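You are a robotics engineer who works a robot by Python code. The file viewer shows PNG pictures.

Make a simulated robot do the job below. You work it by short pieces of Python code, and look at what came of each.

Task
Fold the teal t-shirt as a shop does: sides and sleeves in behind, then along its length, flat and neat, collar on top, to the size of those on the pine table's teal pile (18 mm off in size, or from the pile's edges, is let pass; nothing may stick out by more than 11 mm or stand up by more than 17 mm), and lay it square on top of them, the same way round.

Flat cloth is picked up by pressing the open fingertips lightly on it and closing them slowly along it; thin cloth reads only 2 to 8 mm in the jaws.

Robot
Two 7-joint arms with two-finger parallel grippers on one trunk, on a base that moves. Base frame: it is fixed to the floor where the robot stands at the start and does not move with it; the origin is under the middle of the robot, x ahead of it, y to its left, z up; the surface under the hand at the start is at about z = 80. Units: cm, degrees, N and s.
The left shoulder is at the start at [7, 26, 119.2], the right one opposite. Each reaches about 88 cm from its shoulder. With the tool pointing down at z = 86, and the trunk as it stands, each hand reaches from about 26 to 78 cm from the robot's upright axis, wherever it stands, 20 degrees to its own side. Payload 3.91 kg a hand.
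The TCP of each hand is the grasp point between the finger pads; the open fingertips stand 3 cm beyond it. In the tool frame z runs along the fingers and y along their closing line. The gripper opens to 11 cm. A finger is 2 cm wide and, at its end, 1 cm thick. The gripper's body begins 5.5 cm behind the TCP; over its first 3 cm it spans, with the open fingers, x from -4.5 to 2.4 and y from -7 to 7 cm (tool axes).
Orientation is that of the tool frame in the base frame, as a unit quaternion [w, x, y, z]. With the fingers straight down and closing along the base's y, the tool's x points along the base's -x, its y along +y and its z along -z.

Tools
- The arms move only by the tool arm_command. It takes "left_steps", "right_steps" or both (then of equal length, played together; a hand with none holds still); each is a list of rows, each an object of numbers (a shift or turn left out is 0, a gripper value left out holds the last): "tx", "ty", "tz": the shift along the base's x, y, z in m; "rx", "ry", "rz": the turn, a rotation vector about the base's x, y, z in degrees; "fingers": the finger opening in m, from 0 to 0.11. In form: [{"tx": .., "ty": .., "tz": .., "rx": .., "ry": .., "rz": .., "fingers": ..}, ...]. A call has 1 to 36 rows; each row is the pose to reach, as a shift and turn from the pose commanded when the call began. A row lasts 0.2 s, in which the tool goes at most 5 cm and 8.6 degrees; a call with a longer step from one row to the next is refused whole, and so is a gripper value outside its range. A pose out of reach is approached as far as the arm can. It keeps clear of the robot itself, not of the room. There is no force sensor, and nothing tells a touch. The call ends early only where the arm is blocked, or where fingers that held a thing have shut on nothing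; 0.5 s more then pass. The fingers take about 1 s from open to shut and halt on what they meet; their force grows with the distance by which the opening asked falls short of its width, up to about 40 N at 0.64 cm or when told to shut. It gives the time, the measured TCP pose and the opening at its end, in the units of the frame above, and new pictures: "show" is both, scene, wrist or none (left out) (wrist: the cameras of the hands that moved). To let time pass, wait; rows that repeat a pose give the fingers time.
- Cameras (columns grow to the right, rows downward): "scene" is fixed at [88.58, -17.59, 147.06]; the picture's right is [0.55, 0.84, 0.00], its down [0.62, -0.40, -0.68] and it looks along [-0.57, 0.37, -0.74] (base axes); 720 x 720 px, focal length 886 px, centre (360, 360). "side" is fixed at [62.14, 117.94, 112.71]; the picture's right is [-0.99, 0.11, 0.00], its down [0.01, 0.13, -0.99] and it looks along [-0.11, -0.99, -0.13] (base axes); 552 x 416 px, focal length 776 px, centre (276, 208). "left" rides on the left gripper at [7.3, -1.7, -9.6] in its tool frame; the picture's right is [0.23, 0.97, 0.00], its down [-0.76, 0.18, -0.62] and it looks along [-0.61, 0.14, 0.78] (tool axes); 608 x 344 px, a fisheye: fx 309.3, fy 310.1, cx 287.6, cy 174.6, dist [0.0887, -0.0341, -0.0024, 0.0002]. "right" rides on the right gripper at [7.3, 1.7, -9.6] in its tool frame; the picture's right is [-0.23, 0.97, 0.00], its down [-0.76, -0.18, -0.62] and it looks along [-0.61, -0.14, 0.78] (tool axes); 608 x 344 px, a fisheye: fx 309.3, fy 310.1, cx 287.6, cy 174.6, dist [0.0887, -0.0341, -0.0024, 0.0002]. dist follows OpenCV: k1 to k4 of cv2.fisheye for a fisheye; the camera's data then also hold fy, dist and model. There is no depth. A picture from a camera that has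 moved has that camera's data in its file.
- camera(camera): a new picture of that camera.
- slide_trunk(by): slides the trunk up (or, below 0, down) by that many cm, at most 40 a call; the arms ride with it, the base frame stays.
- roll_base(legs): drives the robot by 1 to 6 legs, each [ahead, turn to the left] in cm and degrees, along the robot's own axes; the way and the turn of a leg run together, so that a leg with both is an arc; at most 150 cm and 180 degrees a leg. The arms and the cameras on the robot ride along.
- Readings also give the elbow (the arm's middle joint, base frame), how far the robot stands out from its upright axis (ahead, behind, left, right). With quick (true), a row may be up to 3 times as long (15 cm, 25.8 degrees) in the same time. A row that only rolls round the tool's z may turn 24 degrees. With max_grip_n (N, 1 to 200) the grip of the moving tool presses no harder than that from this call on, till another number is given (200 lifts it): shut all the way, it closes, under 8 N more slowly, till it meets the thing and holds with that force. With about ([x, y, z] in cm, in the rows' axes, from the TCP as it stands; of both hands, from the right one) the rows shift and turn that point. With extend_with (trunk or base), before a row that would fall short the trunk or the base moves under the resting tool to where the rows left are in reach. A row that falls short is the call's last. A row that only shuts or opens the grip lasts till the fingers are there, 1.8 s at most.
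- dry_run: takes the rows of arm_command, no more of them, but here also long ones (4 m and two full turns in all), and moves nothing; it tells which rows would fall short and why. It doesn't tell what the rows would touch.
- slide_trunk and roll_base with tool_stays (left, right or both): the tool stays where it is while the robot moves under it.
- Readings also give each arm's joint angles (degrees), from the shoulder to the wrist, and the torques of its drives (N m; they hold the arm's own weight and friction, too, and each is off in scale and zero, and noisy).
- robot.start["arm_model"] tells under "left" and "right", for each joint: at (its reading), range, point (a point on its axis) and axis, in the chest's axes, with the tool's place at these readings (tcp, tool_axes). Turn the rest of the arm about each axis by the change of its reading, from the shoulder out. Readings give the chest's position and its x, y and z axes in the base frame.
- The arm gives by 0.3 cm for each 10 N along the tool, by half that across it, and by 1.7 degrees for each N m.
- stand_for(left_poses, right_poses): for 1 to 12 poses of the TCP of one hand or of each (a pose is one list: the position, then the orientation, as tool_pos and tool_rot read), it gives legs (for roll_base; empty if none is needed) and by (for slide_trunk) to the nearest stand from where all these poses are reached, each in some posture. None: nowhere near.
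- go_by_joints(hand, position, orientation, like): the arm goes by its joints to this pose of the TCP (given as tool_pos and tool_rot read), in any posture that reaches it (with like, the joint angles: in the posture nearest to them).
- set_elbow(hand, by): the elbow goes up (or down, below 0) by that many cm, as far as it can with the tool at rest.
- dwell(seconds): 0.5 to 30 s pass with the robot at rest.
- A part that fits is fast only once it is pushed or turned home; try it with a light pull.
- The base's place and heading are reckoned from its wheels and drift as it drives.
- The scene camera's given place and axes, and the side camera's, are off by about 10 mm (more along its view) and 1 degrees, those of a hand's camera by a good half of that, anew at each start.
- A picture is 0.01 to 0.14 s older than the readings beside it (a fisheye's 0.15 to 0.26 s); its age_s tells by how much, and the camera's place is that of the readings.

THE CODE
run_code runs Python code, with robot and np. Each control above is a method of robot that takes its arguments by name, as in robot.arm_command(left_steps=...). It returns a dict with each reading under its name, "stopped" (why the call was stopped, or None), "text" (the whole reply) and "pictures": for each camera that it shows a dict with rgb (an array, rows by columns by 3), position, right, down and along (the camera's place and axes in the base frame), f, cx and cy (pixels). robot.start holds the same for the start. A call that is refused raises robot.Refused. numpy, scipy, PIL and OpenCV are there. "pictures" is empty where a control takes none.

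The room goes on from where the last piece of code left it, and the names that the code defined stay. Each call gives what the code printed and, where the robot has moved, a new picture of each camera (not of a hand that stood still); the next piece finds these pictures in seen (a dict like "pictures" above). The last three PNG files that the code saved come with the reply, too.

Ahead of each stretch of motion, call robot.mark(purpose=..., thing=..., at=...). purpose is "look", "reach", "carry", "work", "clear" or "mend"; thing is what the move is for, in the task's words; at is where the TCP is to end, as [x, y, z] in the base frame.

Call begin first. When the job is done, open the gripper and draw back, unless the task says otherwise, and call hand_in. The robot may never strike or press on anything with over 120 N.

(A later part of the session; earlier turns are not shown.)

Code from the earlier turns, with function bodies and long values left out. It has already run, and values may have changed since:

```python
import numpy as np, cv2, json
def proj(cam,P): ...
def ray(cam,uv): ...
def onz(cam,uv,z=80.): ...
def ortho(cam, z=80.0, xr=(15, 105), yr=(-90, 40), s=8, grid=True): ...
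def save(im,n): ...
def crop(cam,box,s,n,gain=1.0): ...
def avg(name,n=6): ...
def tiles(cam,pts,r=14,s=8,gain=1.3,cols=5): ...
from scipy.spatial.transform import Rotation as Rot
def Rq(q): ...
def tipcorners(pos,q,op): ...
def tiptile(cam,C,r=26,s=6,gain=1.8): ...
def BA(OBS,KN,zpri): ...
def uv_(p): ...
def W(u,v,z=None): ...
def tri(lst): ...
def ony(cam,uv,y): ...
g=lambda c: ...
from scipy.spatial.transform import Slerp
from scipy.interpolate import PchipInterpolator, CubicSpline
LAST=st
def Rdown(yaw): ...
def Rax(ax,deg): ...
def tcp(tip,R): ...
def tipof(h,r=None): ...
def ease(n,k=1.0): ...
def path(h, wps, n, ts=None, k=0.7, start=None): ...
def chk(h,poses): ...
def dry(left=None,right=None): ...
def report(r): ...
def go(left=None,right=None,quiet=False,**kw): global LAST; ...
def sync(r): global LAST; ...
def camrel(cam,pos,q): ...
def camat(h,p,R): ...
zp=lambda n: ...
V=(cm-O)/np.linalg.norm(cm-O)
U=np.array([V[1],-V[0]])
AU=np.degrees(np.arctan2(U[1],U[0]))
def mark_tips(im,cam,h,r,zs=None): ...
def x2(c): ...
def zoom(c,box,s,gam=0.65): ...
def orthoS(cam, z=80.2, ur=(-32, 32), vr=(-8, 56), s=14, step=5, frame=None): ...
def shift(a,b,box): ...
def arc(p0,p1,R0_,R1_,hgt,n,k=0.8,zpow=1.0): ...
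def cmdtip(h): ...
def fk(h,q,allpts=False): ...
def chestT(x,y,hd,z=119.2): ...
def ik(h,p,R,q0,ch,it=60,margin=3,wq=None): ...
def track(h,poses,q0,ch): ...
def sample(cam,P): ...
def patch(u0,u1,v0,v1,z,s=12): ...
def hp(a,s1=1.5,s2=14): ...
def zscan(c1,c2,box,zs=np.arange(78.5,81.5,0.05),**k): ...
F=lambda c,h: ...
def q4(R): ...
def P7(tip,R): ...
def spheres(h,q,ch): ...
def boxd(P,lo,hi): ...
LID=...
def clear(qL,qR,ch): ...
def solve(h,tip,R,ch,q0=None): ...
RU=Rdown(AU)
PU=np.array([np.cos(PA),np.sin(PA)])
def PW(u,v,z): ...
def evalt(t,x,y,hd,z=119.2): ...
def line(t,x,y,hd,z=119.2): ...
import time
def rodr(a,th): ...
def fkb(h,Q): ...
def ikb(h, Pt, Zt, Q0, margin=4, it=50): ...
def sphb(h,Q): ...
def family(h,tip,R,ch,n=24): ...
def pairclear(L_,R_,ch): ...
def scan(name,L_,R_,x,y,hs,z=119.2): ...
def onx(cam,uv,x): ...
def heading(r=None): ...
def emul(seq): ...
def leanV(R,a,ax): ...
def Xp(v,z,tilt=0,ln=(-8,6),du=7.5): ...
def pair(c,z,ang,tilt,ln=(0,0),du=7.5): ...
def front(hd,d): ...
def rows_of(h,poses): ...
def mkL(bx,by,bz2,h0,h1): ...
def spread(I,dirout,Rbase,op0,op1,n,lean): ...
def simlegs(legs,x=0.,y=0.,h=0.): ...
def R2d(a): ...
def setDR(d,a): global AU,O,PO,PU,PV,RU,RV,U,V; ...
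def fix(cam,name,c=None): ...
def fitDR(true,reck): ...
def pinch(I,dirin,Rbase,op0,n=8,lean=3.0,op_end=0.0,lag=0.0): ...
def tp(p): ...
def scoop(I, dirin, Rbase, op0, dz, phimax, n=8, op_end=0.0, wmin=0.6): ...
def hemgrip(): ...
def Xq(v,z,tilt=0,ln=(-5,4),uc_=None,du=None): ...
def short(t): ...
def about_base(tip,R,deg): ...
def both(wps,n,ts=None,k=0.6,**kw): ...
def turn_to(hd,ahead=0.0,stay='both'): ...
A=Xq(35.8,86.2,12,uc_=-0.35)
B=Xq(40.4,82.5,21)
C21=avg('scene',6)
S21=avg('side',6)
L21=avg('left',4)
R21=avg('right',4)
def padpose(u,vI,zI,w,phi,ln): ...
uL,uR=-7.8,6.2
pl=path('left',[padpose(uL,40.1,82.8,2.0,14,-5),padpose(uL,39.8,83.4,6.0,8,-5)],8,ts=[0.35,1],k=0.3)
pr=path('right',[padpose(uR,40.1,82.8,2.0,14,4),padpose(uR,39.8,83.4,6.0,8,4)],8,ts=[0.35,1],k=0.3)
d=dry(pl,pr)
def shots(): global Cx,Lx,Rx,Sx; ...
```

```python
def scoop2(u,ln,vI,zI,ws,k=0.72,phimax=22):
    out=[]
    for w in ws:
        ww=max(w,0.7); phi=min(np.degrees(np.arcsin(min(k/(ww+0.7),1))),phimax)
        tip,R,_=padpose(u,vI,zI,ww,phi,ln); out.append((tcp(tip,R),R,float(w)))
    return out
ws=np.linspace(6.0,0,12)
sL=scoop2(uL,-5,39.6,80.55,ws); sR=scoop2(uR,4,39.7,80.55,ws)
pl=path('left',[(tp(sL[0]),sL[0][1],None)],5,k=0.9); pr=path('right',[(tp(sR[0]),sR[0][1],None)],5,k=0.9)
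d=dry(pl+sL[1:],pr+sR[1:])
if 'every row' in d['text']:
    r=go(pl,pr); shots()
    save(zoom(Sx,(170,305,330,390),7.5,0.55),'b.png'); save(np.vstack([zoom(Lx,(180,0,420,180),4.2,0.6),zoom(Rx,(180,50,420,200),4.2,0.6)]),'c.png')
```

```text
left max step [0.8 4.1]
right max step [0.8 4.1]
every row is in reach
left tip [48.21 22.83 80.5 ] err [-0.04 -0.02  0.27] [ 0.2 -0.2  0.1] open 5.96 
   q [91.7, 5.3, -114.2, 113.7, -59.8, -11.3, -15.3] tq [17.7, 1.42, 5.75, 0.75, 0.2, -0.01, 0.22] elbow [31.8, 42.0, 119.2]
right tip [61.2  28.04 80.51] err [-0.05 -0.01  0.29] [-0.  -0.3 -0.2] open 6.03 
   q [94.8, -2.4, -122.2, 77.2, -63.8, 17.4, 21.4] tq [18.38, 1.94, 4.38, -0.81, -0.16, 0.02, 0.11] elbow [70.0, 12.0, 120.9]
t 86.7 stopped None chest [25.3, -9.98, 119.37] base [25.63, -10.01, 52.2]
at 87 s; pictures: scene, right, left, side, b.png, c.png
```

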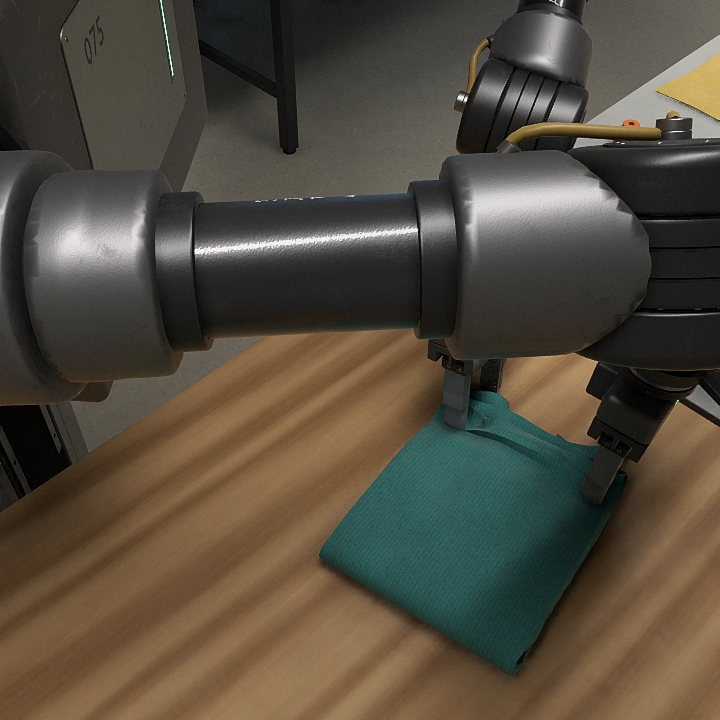

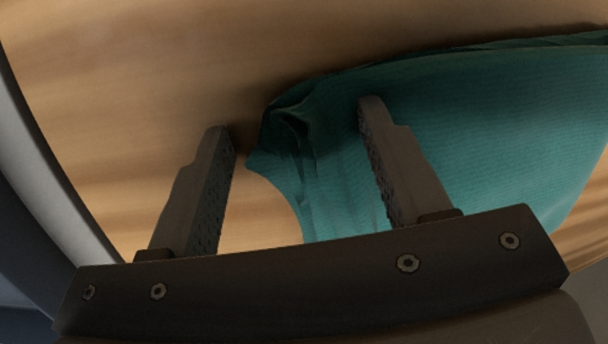

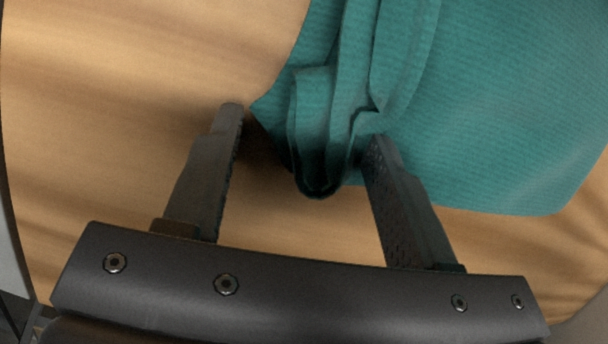

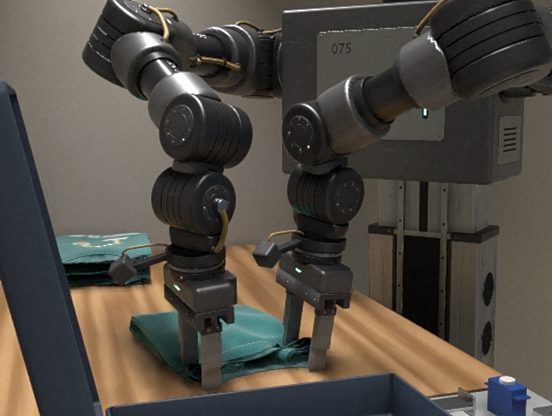

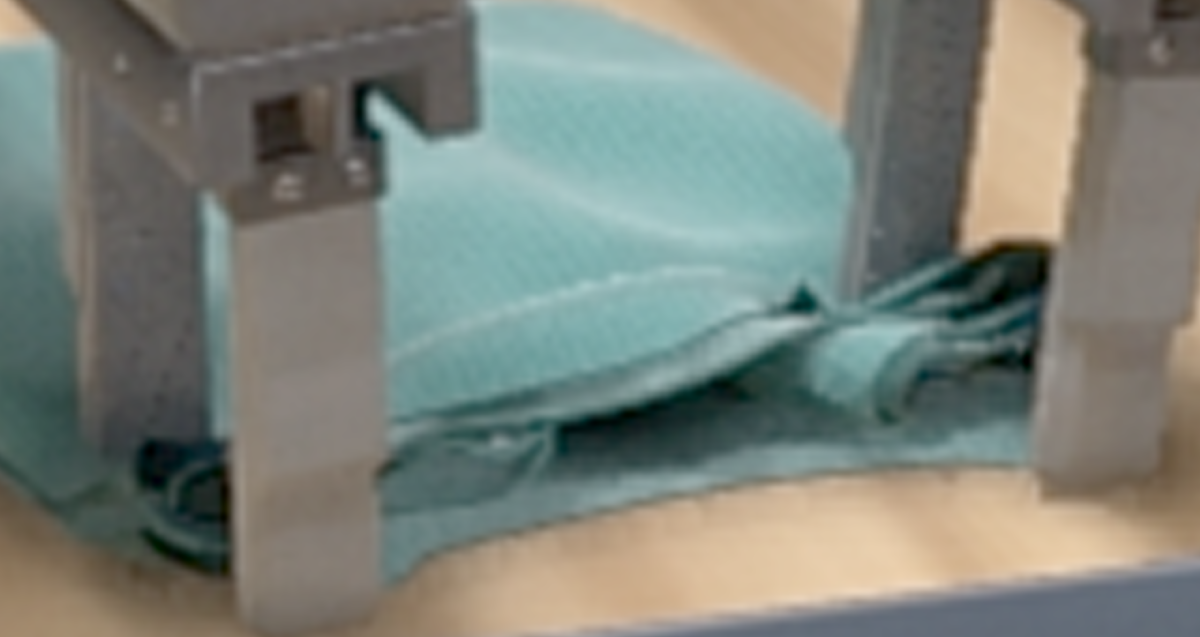

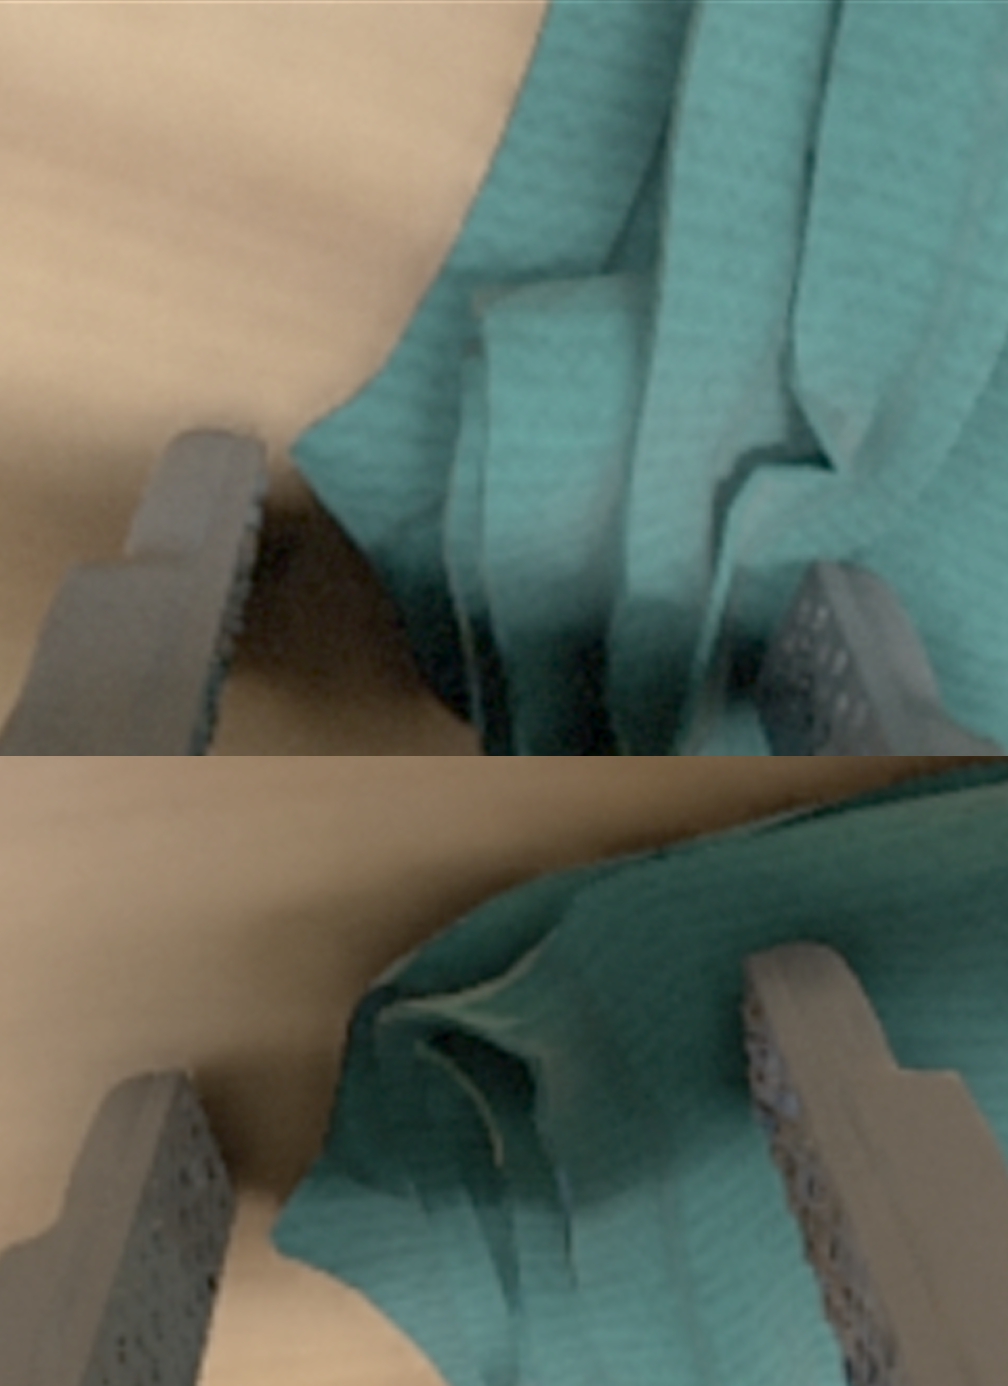

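```python
robot.mark(purpose='work',thing='teal t-shirt: pinch shoulders and hem together',at=[float(x) for x in sR[-1][0]])
r=go(sL[1:]+sL[-1:],sR[1:]+sR[-1:]); shots()
save(zoom(Cx,(410,345,660,540),4.8,0.55),'a.png'); save(zoom(Sx,(170,305,330,390),7.5,0.55),'b.png'); save(np.vstack([zoom(Lx,(180,0,420,180),4.2,0.6),zoom(Rx,(180,50,420,200),4.2,0.6)]),'c.png')
for h in('left','right'): print(h,uv_(tipof(h)).round(2))
```

```text
left tip [49.26 20.41 80.72] err [0.03 0.05 0.29] [-0.1 -0.4  0.1] open 0.83 
   q [86.0, 14.5, -110.1, 113.1, -49.2, -7.2, -26.2] tq [17.39, 0.69, 5.61, 1.99, 0.34, 0.4, 0.22] elbow [26.6, 45.0, 115.7]
right tip [62.06 25.64 80.69] err [-0.15  0.05  0.28] [ 0.2 -0.1 -0.1] open 0.73 
   q [93.7, -13.6, -131.2, 62.3, -74.7, 32.1, 13.4] tq [18.99, 2.13, 3.04, -2.66, -0.56, -0.14, 0.09] elbow [63.7, 15.2, 119.6]
t 94.0 stopped None chest [25.32, -9.94, 119.34] base [25.62, -10.01, 52.2]
left [-7.74 39.95]
right [ 6.08 40.14]
at 94 s; pictures: scene, right, left, side, a.png, b.png, c.png
```

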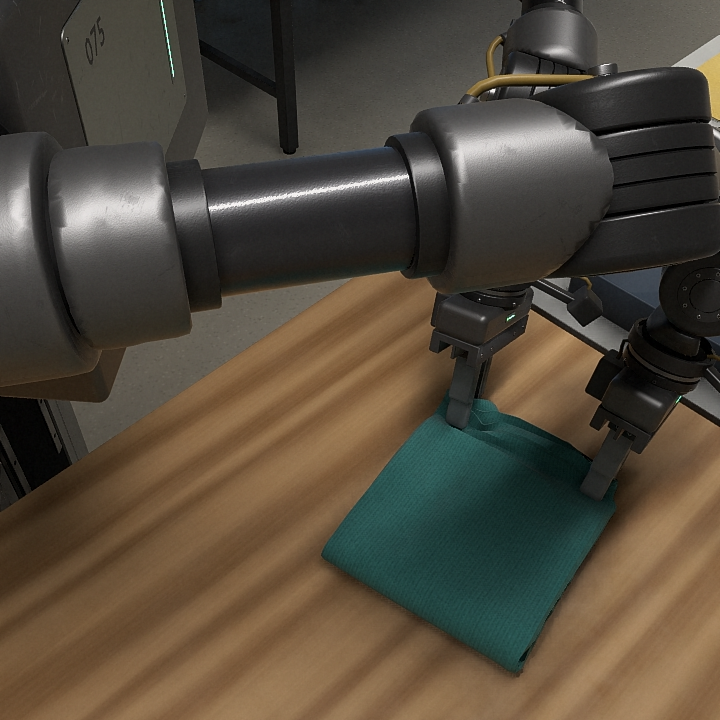

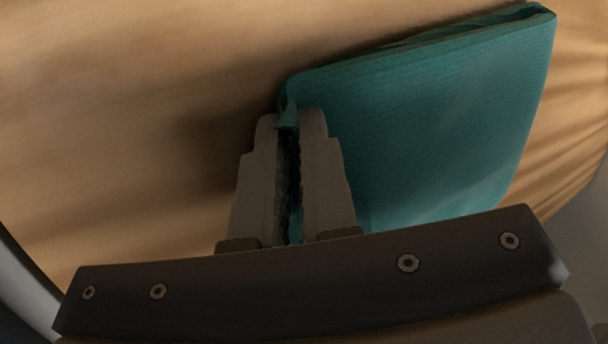

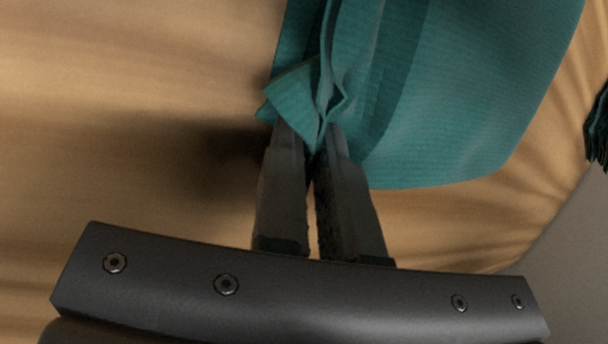

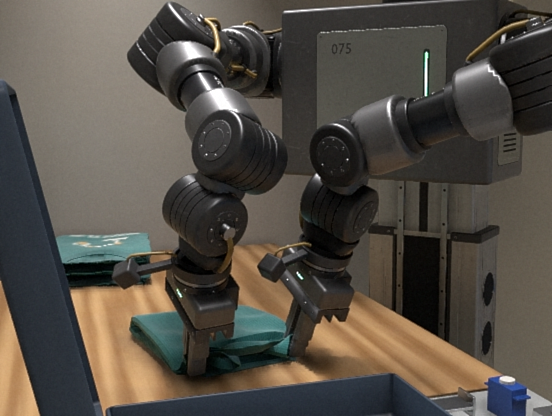

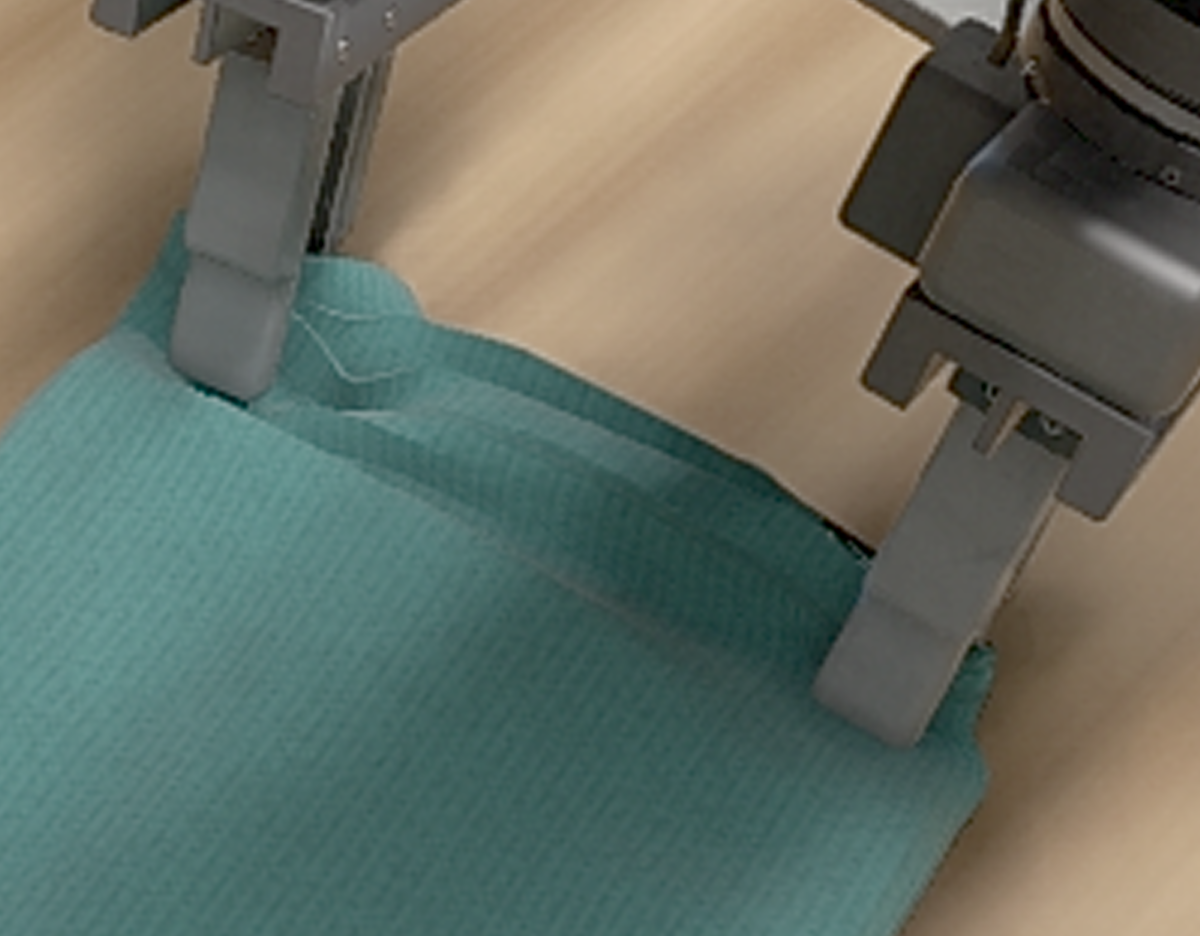

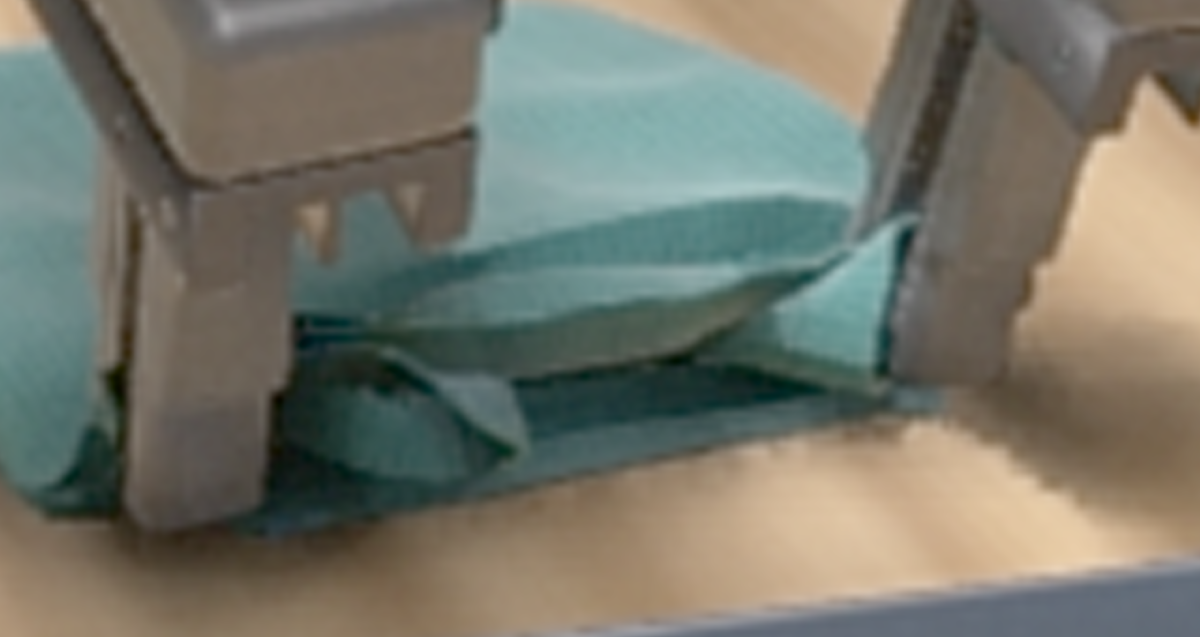

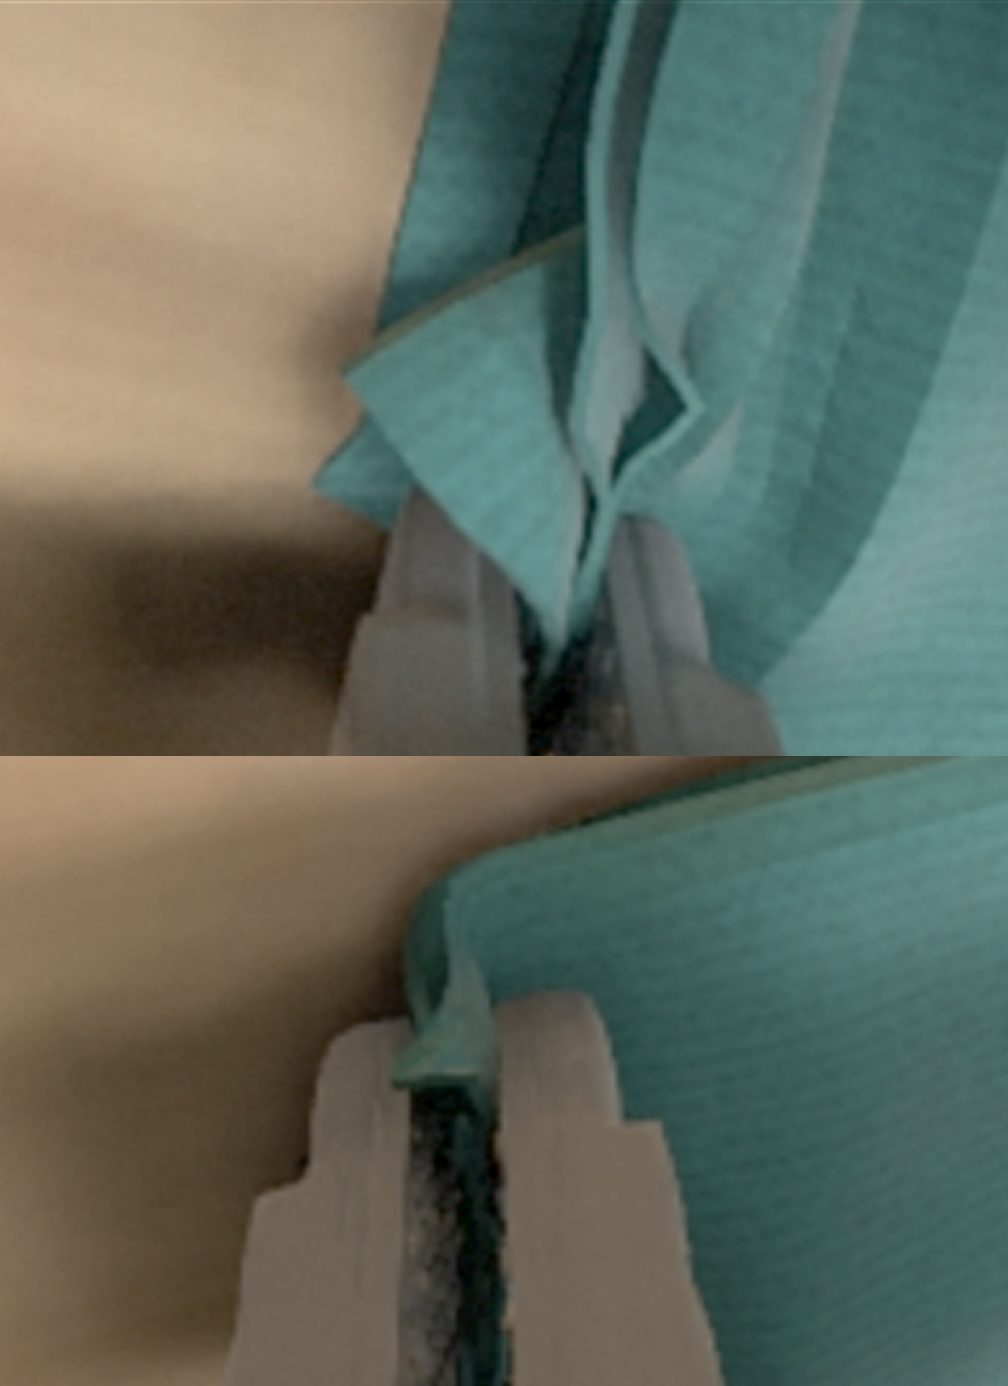

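```python
ucH=-0.8
pl,pr=both([(39.6,84,17),(37.5,89,10)],7,ts=[0.45,1])
d=dry(pl,pr)
if 'every row' in d['text']:
    robot.mark(purpose='carry',thing='folded teal t-shirt, to the pile',at=[float(x) for x in PW(-7,-5,90)])
    r=go(pl,pr); shots()
    save(zoom(Sx,(120,260,330,390),5.7,0.55),'b.png'); save(np.vstack([zoom(Lx,(180,0,420,180),4.2,0.6),zoom(Rx,(180,50,420,200),4.2,0.6)]),'c.png')
```

```text
left max step [1.8 2.4]
right max step [1.8 2.4]
every row is in reach
left tip [50.07 18.11 89.03] err [-0.05  0.    0.03] [-0.  -0.3 -0.1] open 0.74 
   q [100.5, 2.5, -105.4, 119.4, -61.4, -2.3, -4.8] tq [19.27, 2.29, 7.27, -0.41, 0.4, -0.07, 0.22] elbow [33.1, 40.3, 125.3]
right tip [63.12 23.13 89.08] err [-0.02 -0.08  0.07] [-0.3 -0.1 -0.1] open 0.64 
   q [104.9, 4.5, -117.7, 91.5, -70.9, 22.4, 25.6] tq [20.46, 2.12, 5.74, -2.57, -0.34, 0.06, 0.03] elbow [73.1, 8.8, 127.5]
t 95.9 stopped None chest [25.4, -9.93, 119.19] base [25.62, -10.02, 52.2]
at 96 s; pictures: scene, right, left, side, b.png, c.png
```

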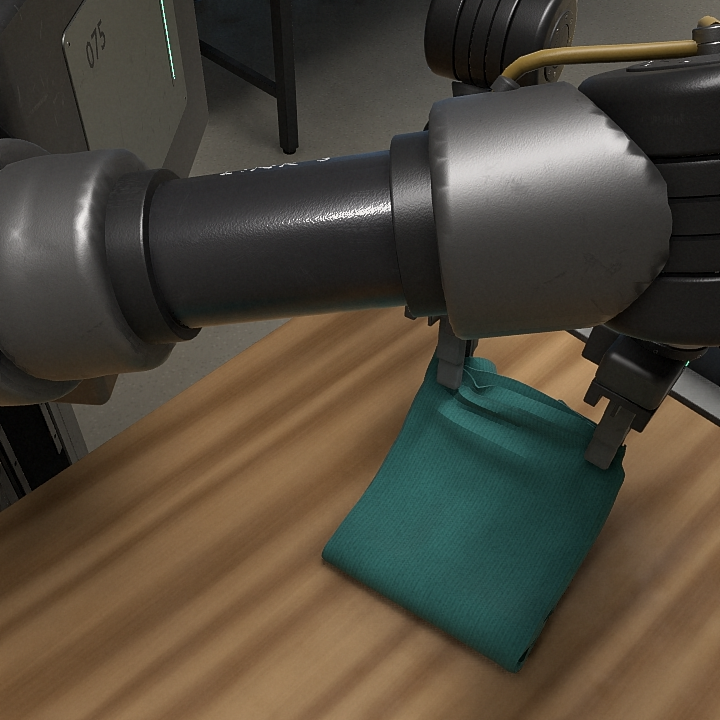

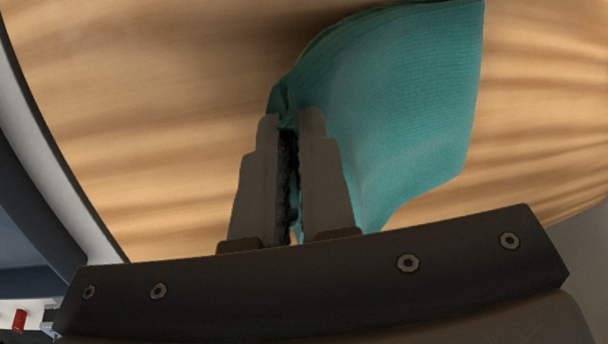

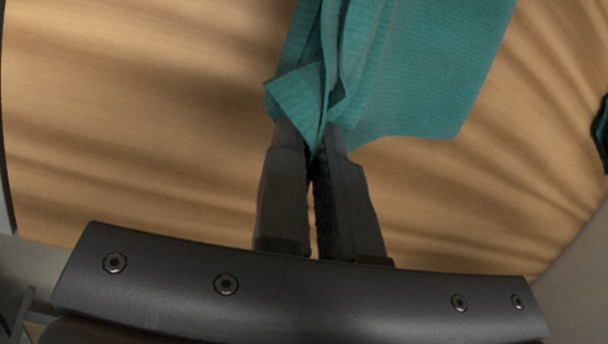

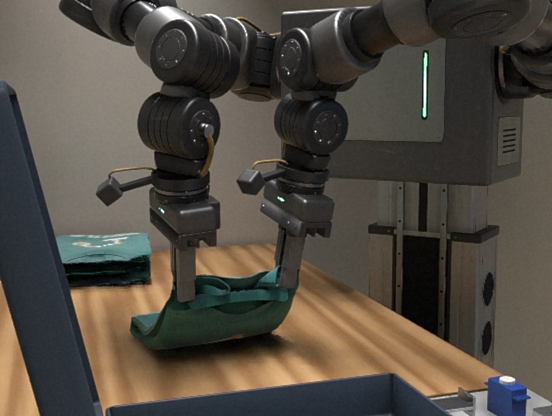

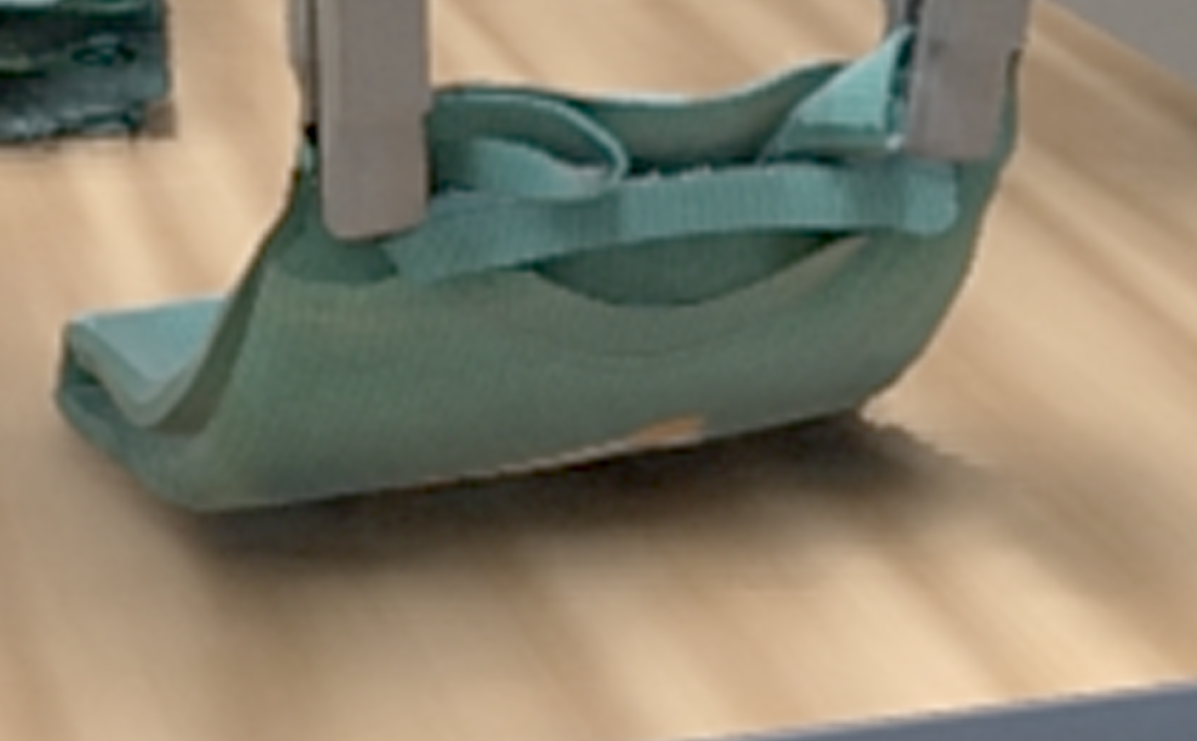

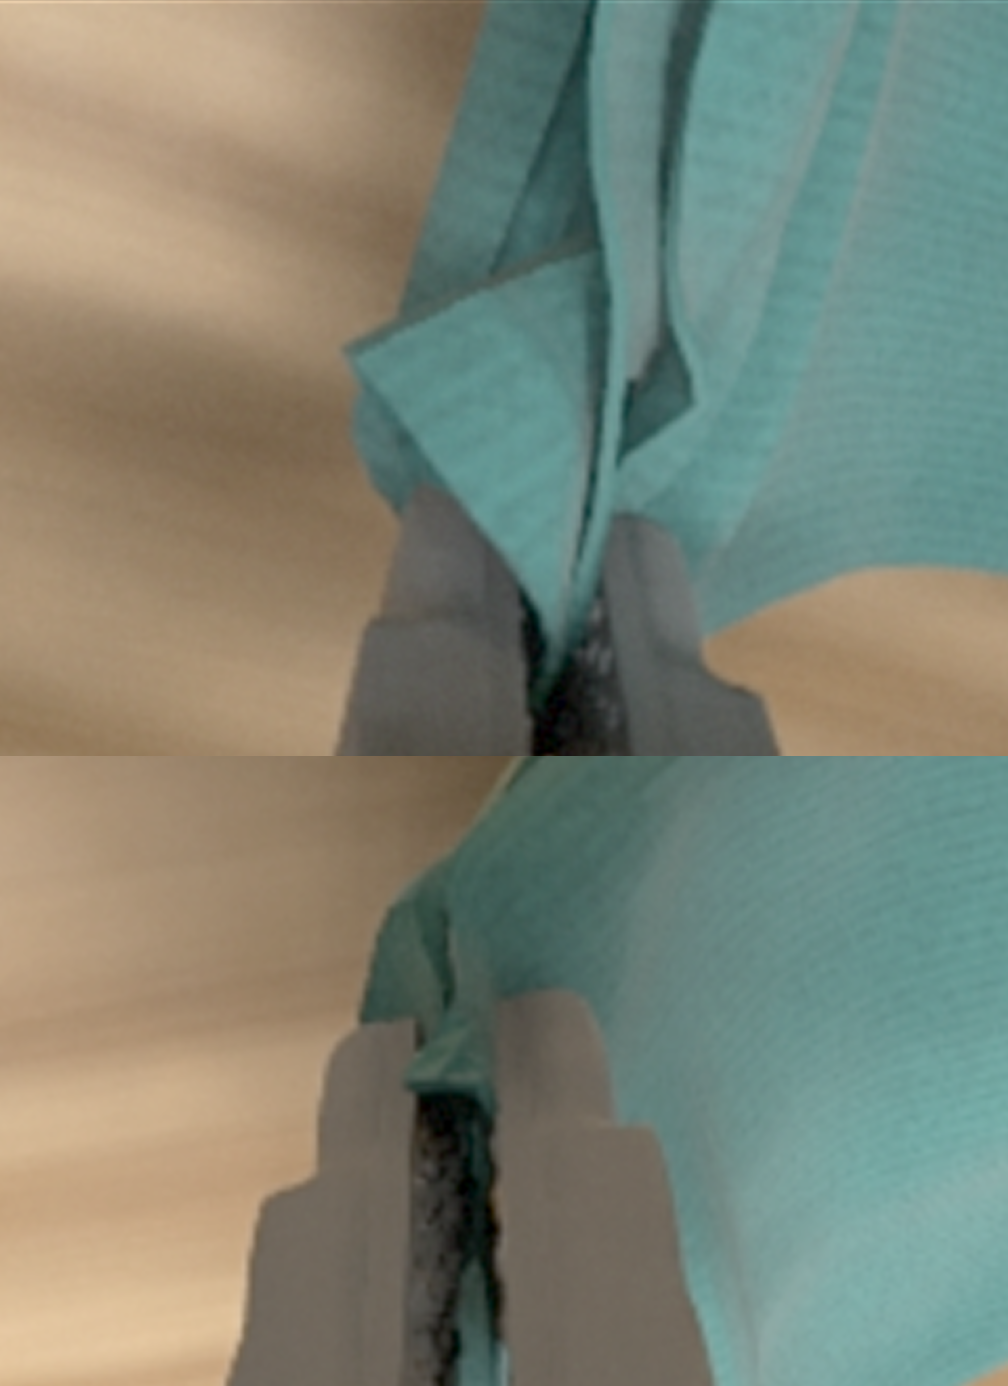

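```python
bx,by=LAST['chest position'][:2]
def front(hd,d,b=None): return np.array(b or [bx,by])+d*np.array([np.cos(np.radians(hd)),np.sin(np.radians(hd))])
AP=np.degrees(np.arctan2(PU[1],PU[0]))-180
def Lq(v,z,tilt,ln=(-5,4),u=0.2,dang=0): return pair(PW(u,v,0)[:2],z,AP+dang,-tilt,ln,7.0)
for zc in(119.2,131):
  for h0,h1 in[(-30,-12),(-26,-12),(-23,-10),(-20,-20)]:
    s=[((bx,by,52.2,119.2),)+Xq(28,104,0),((bx,by,52.2,zc),)+pair(front(50,50),110,AU-20,0,(-5,4),7),((bx,by,52.2,zc),)+pair(front(52,54),110,-40,0,(-5,4),7),((bx,by,h0,zc),)+pair(front(h0,58),110,-155,0,(-5,4),7)]
    s+=[((bx,by,h0,zc),)+Lq(-26,107,14),((bx,by,h0,zc),)+Lq(-21,103,12),((bx,by,h0,zc),)+Lq(-16,100,10),((bx,by,h1,zc),)+Lq(-16,100,10),((bx,by,h1,zc),)+Lq(-9,93,20),((bx,by,h1,zc),)+Lq(-5.5,87,25),((bx,by,h1,zc),)+Lq(0,88,10)]
    print(zc,h0,h1,short(emul(s)))
```

```text
119.2 -30 -12 left: row 5, 8 (row 5: joint 3 at its end ; short by 1.9 cm ; right: row 10 (row 10: joint 5, 7 at its end ; short by 2.4 cm
119.2 -26 -12 left: row 5, 6, 8 (row 5: joint 3 at its end ; short by 5.8 cm ; right: row 10 (row 10: joint 5, 7 at its end ; short by 2.4 cm
119.2 -23 -10 left: row 5, 6, 8, 9 (row 5: joint 3 at its end ; short by 9.1 cm ; right: row 10, 11 (row 10: joint 5, 7 at its end ; short by 7.2 cm
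119.2 -20 -20 left: row 5, 6, 7 (row 5: joint 3 at its end ; short by 12.9 cm
131 -30 -12 left: row 8 (row 8: joint 2, 3, 7 at its end ; short by 5.0 cm
131 -26 -12 left: row 5, 8 (row 5: joint 3 at its end ; short by 2.8 cm
131 -23 -10 left: row 5, 6, 8, 9 (row 5: joint 3 at its end ; short by 5.1 cm
131 -20 -20 left: row 5, 6 (row 5: joint 2, 3 at its end ; short by 8.1 cm
at 96 s; pictures: scene, side
```

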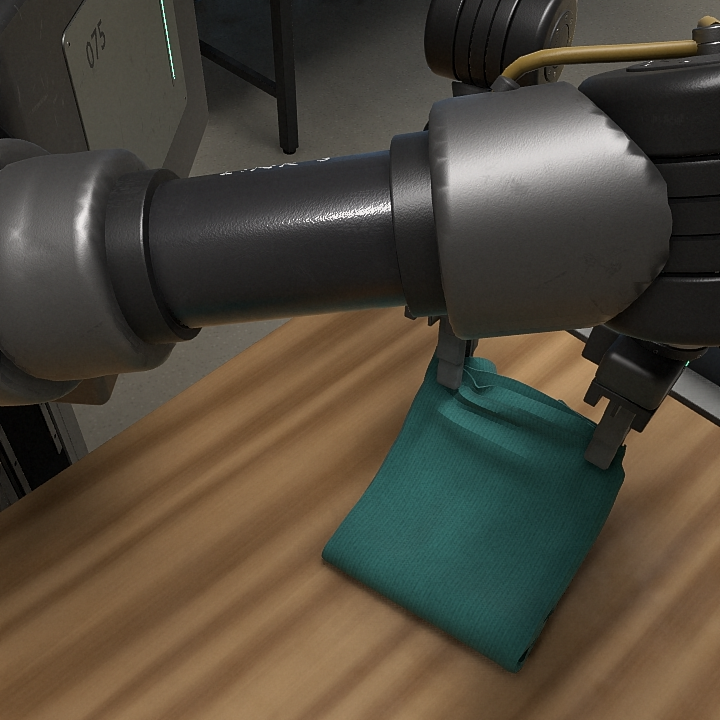

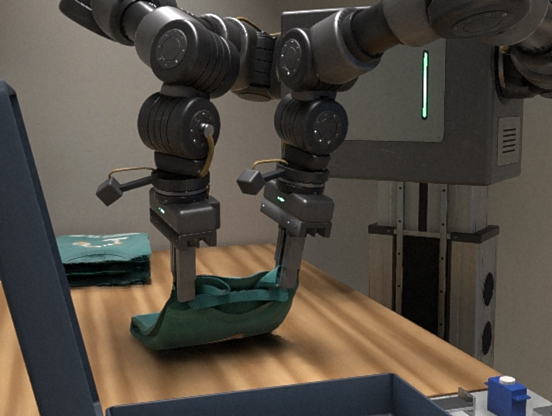

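```python
def laytest(b,h0,zc,t0,t1,ln):
    x,y=b
    s=[((bx,by,52.2,119.2),)+Xq(28,104,0),((bx,by,52.2,zc),)+pair(front(50,50),110,AU-20,0,(-5,4),7),((bx,by,52.2,zc),)+pair(front(52,54),110,-40,0,(-5,4),7),((x,y,h0,zc),)+pair(front(h0,56,b),110,-155,-10,ln,7)]
    for v,z,f in[(-26,107,0),(-21.5,102.5,.2),(-16,99.5,.45),(-9,93,.8),(-5.5,87,1)]:
        s.append(((x,y,h0,zc),)+Lq(v,z,t0+(t1-t0)*f,ln))
    s.append(((x,y,h0,zc),)+Lq(-1,88,5,ln))
    return short(emul(s))
t0=time.time()
for b in[(bx,by),(27.5,-11),(27.5,-16)]:
  for zc in(125,133):
    for h0 in((-23,-19,-15) if b[1]>-12 else(-18,-14,-10)):
        print(np.round(b,1),zc,h0,laytest(b,h0,zc,30,22,(1,9)))
print(time.time()-t0)
```

```text
[25.4 -9.9] 125 -23 ok
[25.4 -9.9] 125 -19 ok
[25.4 -9.9] 125 -15 ok
[25.4 -9.9] 133 -23 ok
[25.4 -9.9] 133 -19 ok
[25.4 -9.9] 133 -15 left: row 5 (row 5: joint 2, 3 at its end ; short by 0.9 cm
[ 27.5 -11. ] 125 -23 ok
[ 27.5 -11. ] 125 -19 right: row 8, 9 (row 8: joint 5, 7 at its end ; short by 3.6 cm
[ 27.5 -11. ] 125 -15 right: row 7, 8, 9, 10 (row 7: joint 5, 7 at its end ; short by 2.1 cm
[ 27.5 -11. ] 133 -23 ok
[ 27.5 -11. ] 133 -19 ok
[ 27.5 -11. ] 133 -15 right: row 7, 8, 9 (row 7: joint 5, 7 at its end ; short by 3.1 cm
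[ 27.5 -16. ] 125 -18 right: row 7, 8, 9, 10 (row 7: joint 5, 7 at its end ; short by 1.1 cm
[ 27.5 -16. ] 125 -14 right: row 6, 7, 8, 9, 10 (row 6: joint 5, 7 at its end ; short by 1.1 cm
[ 27.5 -16. ] 125 -10 right: row 6, 7, 8, 9, 10 (row 6: joint 5, 7 at its end ; short by 5.3 cm
[ 27.5 -16. ] 133 -18 right: row 7, 8 (row 7: joint 5, 7 at its end ; short by 2.1 cm
[ 27.5 -16. ] 133 -14 right: row 6, 7, 8, 9, 10 (row 6: joint 5, 7 at its end ; short by 5.3 cm
[ 27.5 -16. ] 133 -10 right: row 5, 6, 7, 8, 9, 10 (row 5: joint 5, 7 at its end ; short by 3.0 cm
13.270085096359253
at 96 s; pictures: scene, side
```

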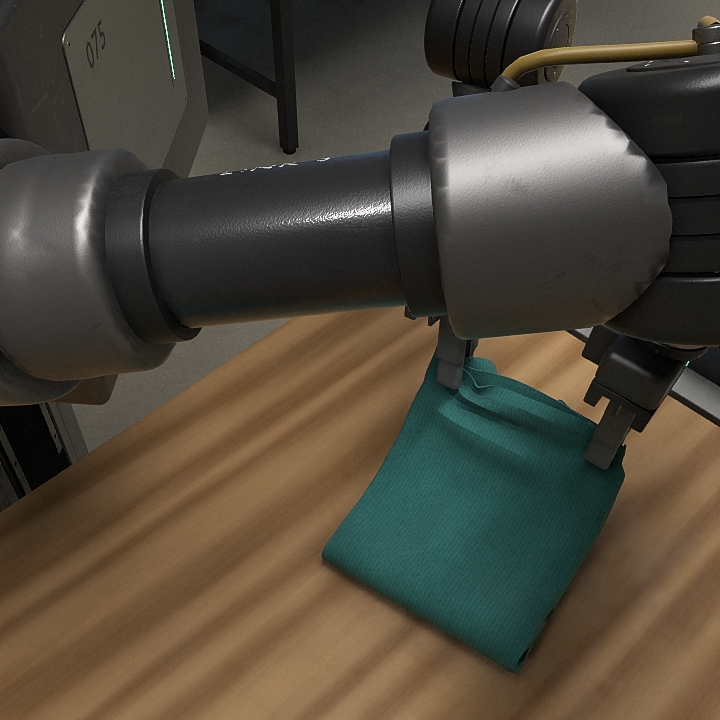

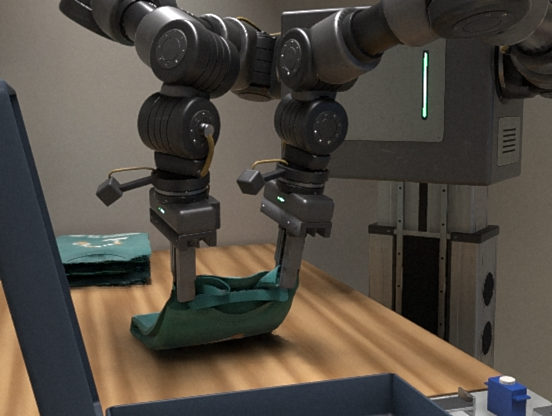

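```python
for zc in(119.2,126):
  for ln in((-5,4),(-2,6)):
    for h0 in(-24,-21):
        print(zc,ln,h0,laytest((bx,by),h0,zc,32,28,ln))
# my own tracking for clearances
def simulate(seq,qL,qR,n=6):
    out=[]; prev=None
    for stc,l,r_ in seq:
        cur=(np.array(stc,float),l,r_)
        if prev is not None:
            for t in np.linspace(0,1,n+1)[1:]:
                s_=prev[0]*(1-t)+cur[0]*t; ch=chestT(*s_); qs=[]
                for h,a,b,q in(('left',prev[1],cur[1],qL),('right',prev[2],cur[2],qR)):
                    ca,Ca=chestT(*prev[0]); cb,Cb=chestT(*cur[0])
                    p=(Ca.T@(a[0]-ca))*(1-t)+(Cb.T@(b[0]-cb))*t; R=Slerp([0,1],Rot.concatenate([Rot.from_matrix(Ca.T)*a[1],Rot.from_matrix(Cb.T)*b[1]]))(t)
                    R=Rot.from_matrix(ch[1])*R; qs.append(ik(h,tcp(ch[0]+ch[1]@p,R),R,q,ch,margin=1))
                qL,qR=qs[0][0],qs[1][0]; out.append((max(qs[0][1],qs[1][1]),clear(qL,qR,ch)))
            print({k:round(float(min(o[1][k] for o in out[-n:])),1) for k in out[-1][1]},round(max(o[0] for o in out[-n:]),1),qL.round(0),qR.round(0))
        prev=cur
zc=126; h0=-21; ln=(-2,6)
seq=[((bx,by,52.2,119.2),)+Xq(37.5,89,10),((bx,by,52.2,119.2),)+Xq(29,103,0),((bx,by,52.2,zc),)+pair(front(50,50),110,AU-20,0,(-5,4),7),((bx,by,52.2,zc),)+pair(front(52,54),110,-40,0,(-5,4),7),((bx,by,h0,zc),)+pair(front(h0,56),110,-155,-10,ln,7),((bx,by,h0,zc),)+Lq(-26,107,32,ln),((bx,by,h0,zc),)+Lq(-5.5,87,28,ln)]
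simulate(seq,LAST['left_joint angles'],LAST['right_joint angles'])
```

```text
119.2 (-5, 4) -24 right: row 8, 9, 10 (row 8: the arm would meet the robot's body; short by 0.7 cm
119.2 (-5, 4) -21 right: row 9 (row 9: joint 2, 5 at its end ; short by 2.2 cm
119.2 (-2, 6) -24 right: row 9 (row 9: joint 2, 5 at its end ; short by 5.7 cm
119.2 (-2, 6) -21 right: row 9 (row 9: joint 2, 5 at its end ; short by 1.2 cm
126 (-5, 4) -24 right: row 8, 9, 10 (row 8: joint 2, 5 at its end ; short by 1.0 cm
126 (-5, 4) -21 right: row 9 (row 9: joint 2, 5 at its end ; short by 3.4 cm
126 (-2, 6) -24 right: row 9, 10 (row 9: joint 2, 5 at its end ; short by 7.0 cm
126 (-2, 6) -21 right: row 9 (row 9: joint 2, 5 at its end ; short by 2.4 cm
{'arms': 2.1, 'wall': 40.2, 'chest': 0.4, 'case': 21.0} 0.0 [121. -14. -91. 112. -71.  20.   8.] [ 121.   26. -108.  117.  -72.   27.   31.]
{'arms': 1.9, 'wall': 40.7, 'chest': 1.2, 'case': 19.5} 0.0 [ 119.    9. -102.  110.  -70.   21.  -38.] [ 117.    8. -110.   86.  -74.   31.   38.]
{'arms': 1.2, 'wall': 43.2, 'chest': 4.8, 'case': 19.5} 0.0 [ 120.    9. -114.   91.  -65.   30.  -99.] [ 114.   11. -103.   90.  -78.   24.   82.]
{'arms': 1.1, 'wall': 7.4, 'chest': 4.0, 'case': 18.4} 0.0 [ 121.    5. -124.   80.  -54.   32. -144.] [115.   6. -98. 102. -83.  12. 138.]
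{'arms': 1.7, 'wall': 7.8, 'chest': 1.8, 'case': 46.3} 0.0 [ 105.  -11. -126.   43.  -31.   39. -164.] [ 118.    0. -123.   95.  -83.    6.  151.]
{'arms': 1.9, 'wall': 12.3, 'chest': -0.0, 'case': 39.0} 1.2 [  97.   14. -137.   81.  -17.   12. -171.] [  90.  -22. -120.   76.  -83.   -6.  163.]
at 96 s; pictures: scene, side
```

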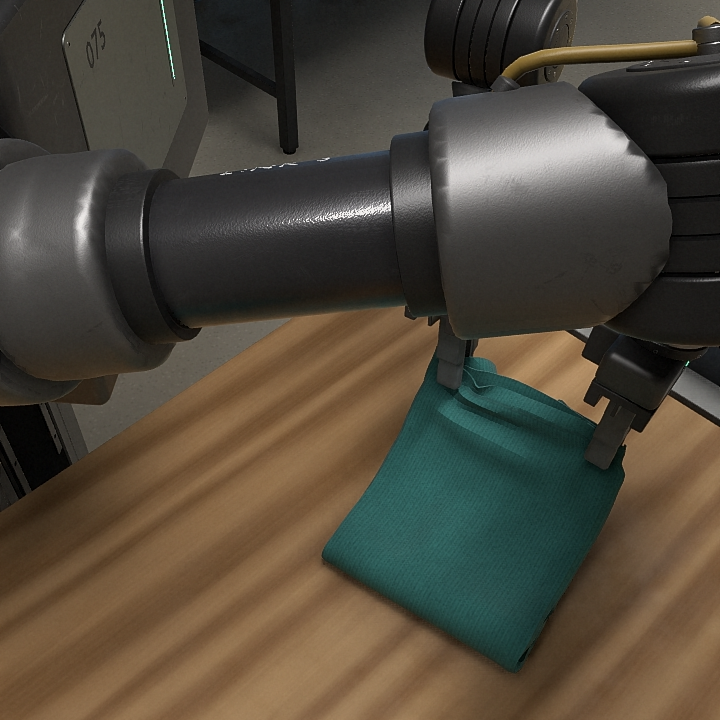

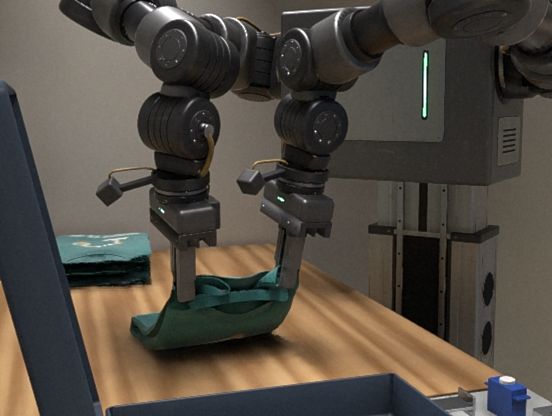

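```python
ln=(-3,5)
for h0 in(-21,-19,-17): print(h0,laytest((bx,by),h0,119.2,32,24,ln))
H0=-19.0; TURN=H0-heading()
def pair_path(wps,n,ts,k=0.6):
    # wps: (cx,cy,z,ang,tilt,lnL,lnR)
    s=np.clip(ease(n,k),0,1); A=PchipInterpolator(np.r_[0,ts],np.array(wps,float))(s); Ls=[];Rs=[]
    for a in A:
        l,r_=pair(a[:2],a[2],a[3],a[4],(a[5],a[6]),7.0); Ls.append((tcp(*l),l[1],None)); Rs.append((tcp(*r_),r_[1],None))
    return Ls,Rs
cE=about_base(PW(0.2,-23,0),Rot.identity(),-TURN)[0][:2]; aE=AP-TURN; print(cE,aE)
c0=W(ucH,37.5); c1=W(ucH,31); c2=W(ucH+1,28.5)
wps=[(*c0,89,AU,10,-5,4),(*c1,98,AU,3,-5,4),(*c2,106,AU-8,0,-5,4),(*(0.55*c2+0.45*cE+[0,1]),109,-45,-6,-4.5,4),(*cE,109,aE,-26,*ln)]
pl,pr=pair_path(wps,32,[0.16,0.32,0.66,1],k=0.45)
d=dry(pl,pr)
ch=chestT(bx,by,heading()); oL=track('left',pl,LAST['left_joint angles'],ch); oR=track('right',pr,LAST['right_joint angles'],ch)
cs=[clear(a[0],b[0],ch) for a,b in zip(oL,oR)]; print({k:round(float(min(c[k] for c in cs)),1) for k in cs[0]})
pk=np.array([tp(a)+0.2*(tp(a)-tp(b))-[0,0,dz] for a,b in zip(pl,pr) for dz in(0,7,14,20)]); print('package to lid',np.linalg.norm(pk[:,None]-LID[None],axis=-1).min())
```

```text
-21 ok
-19 ok
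-17 ok
[74.68345399 31.44019087] -105.53757940756674
left max step [2.6 8. ]
right max step [2.2 8. ]
every row is in reach
{'arms': 1.8, 'wall': 38.7, 'chest': 0.6, 'case': 6.8}
package to lid 7.585869401532875
at 96 s; pictures: scene, side
```

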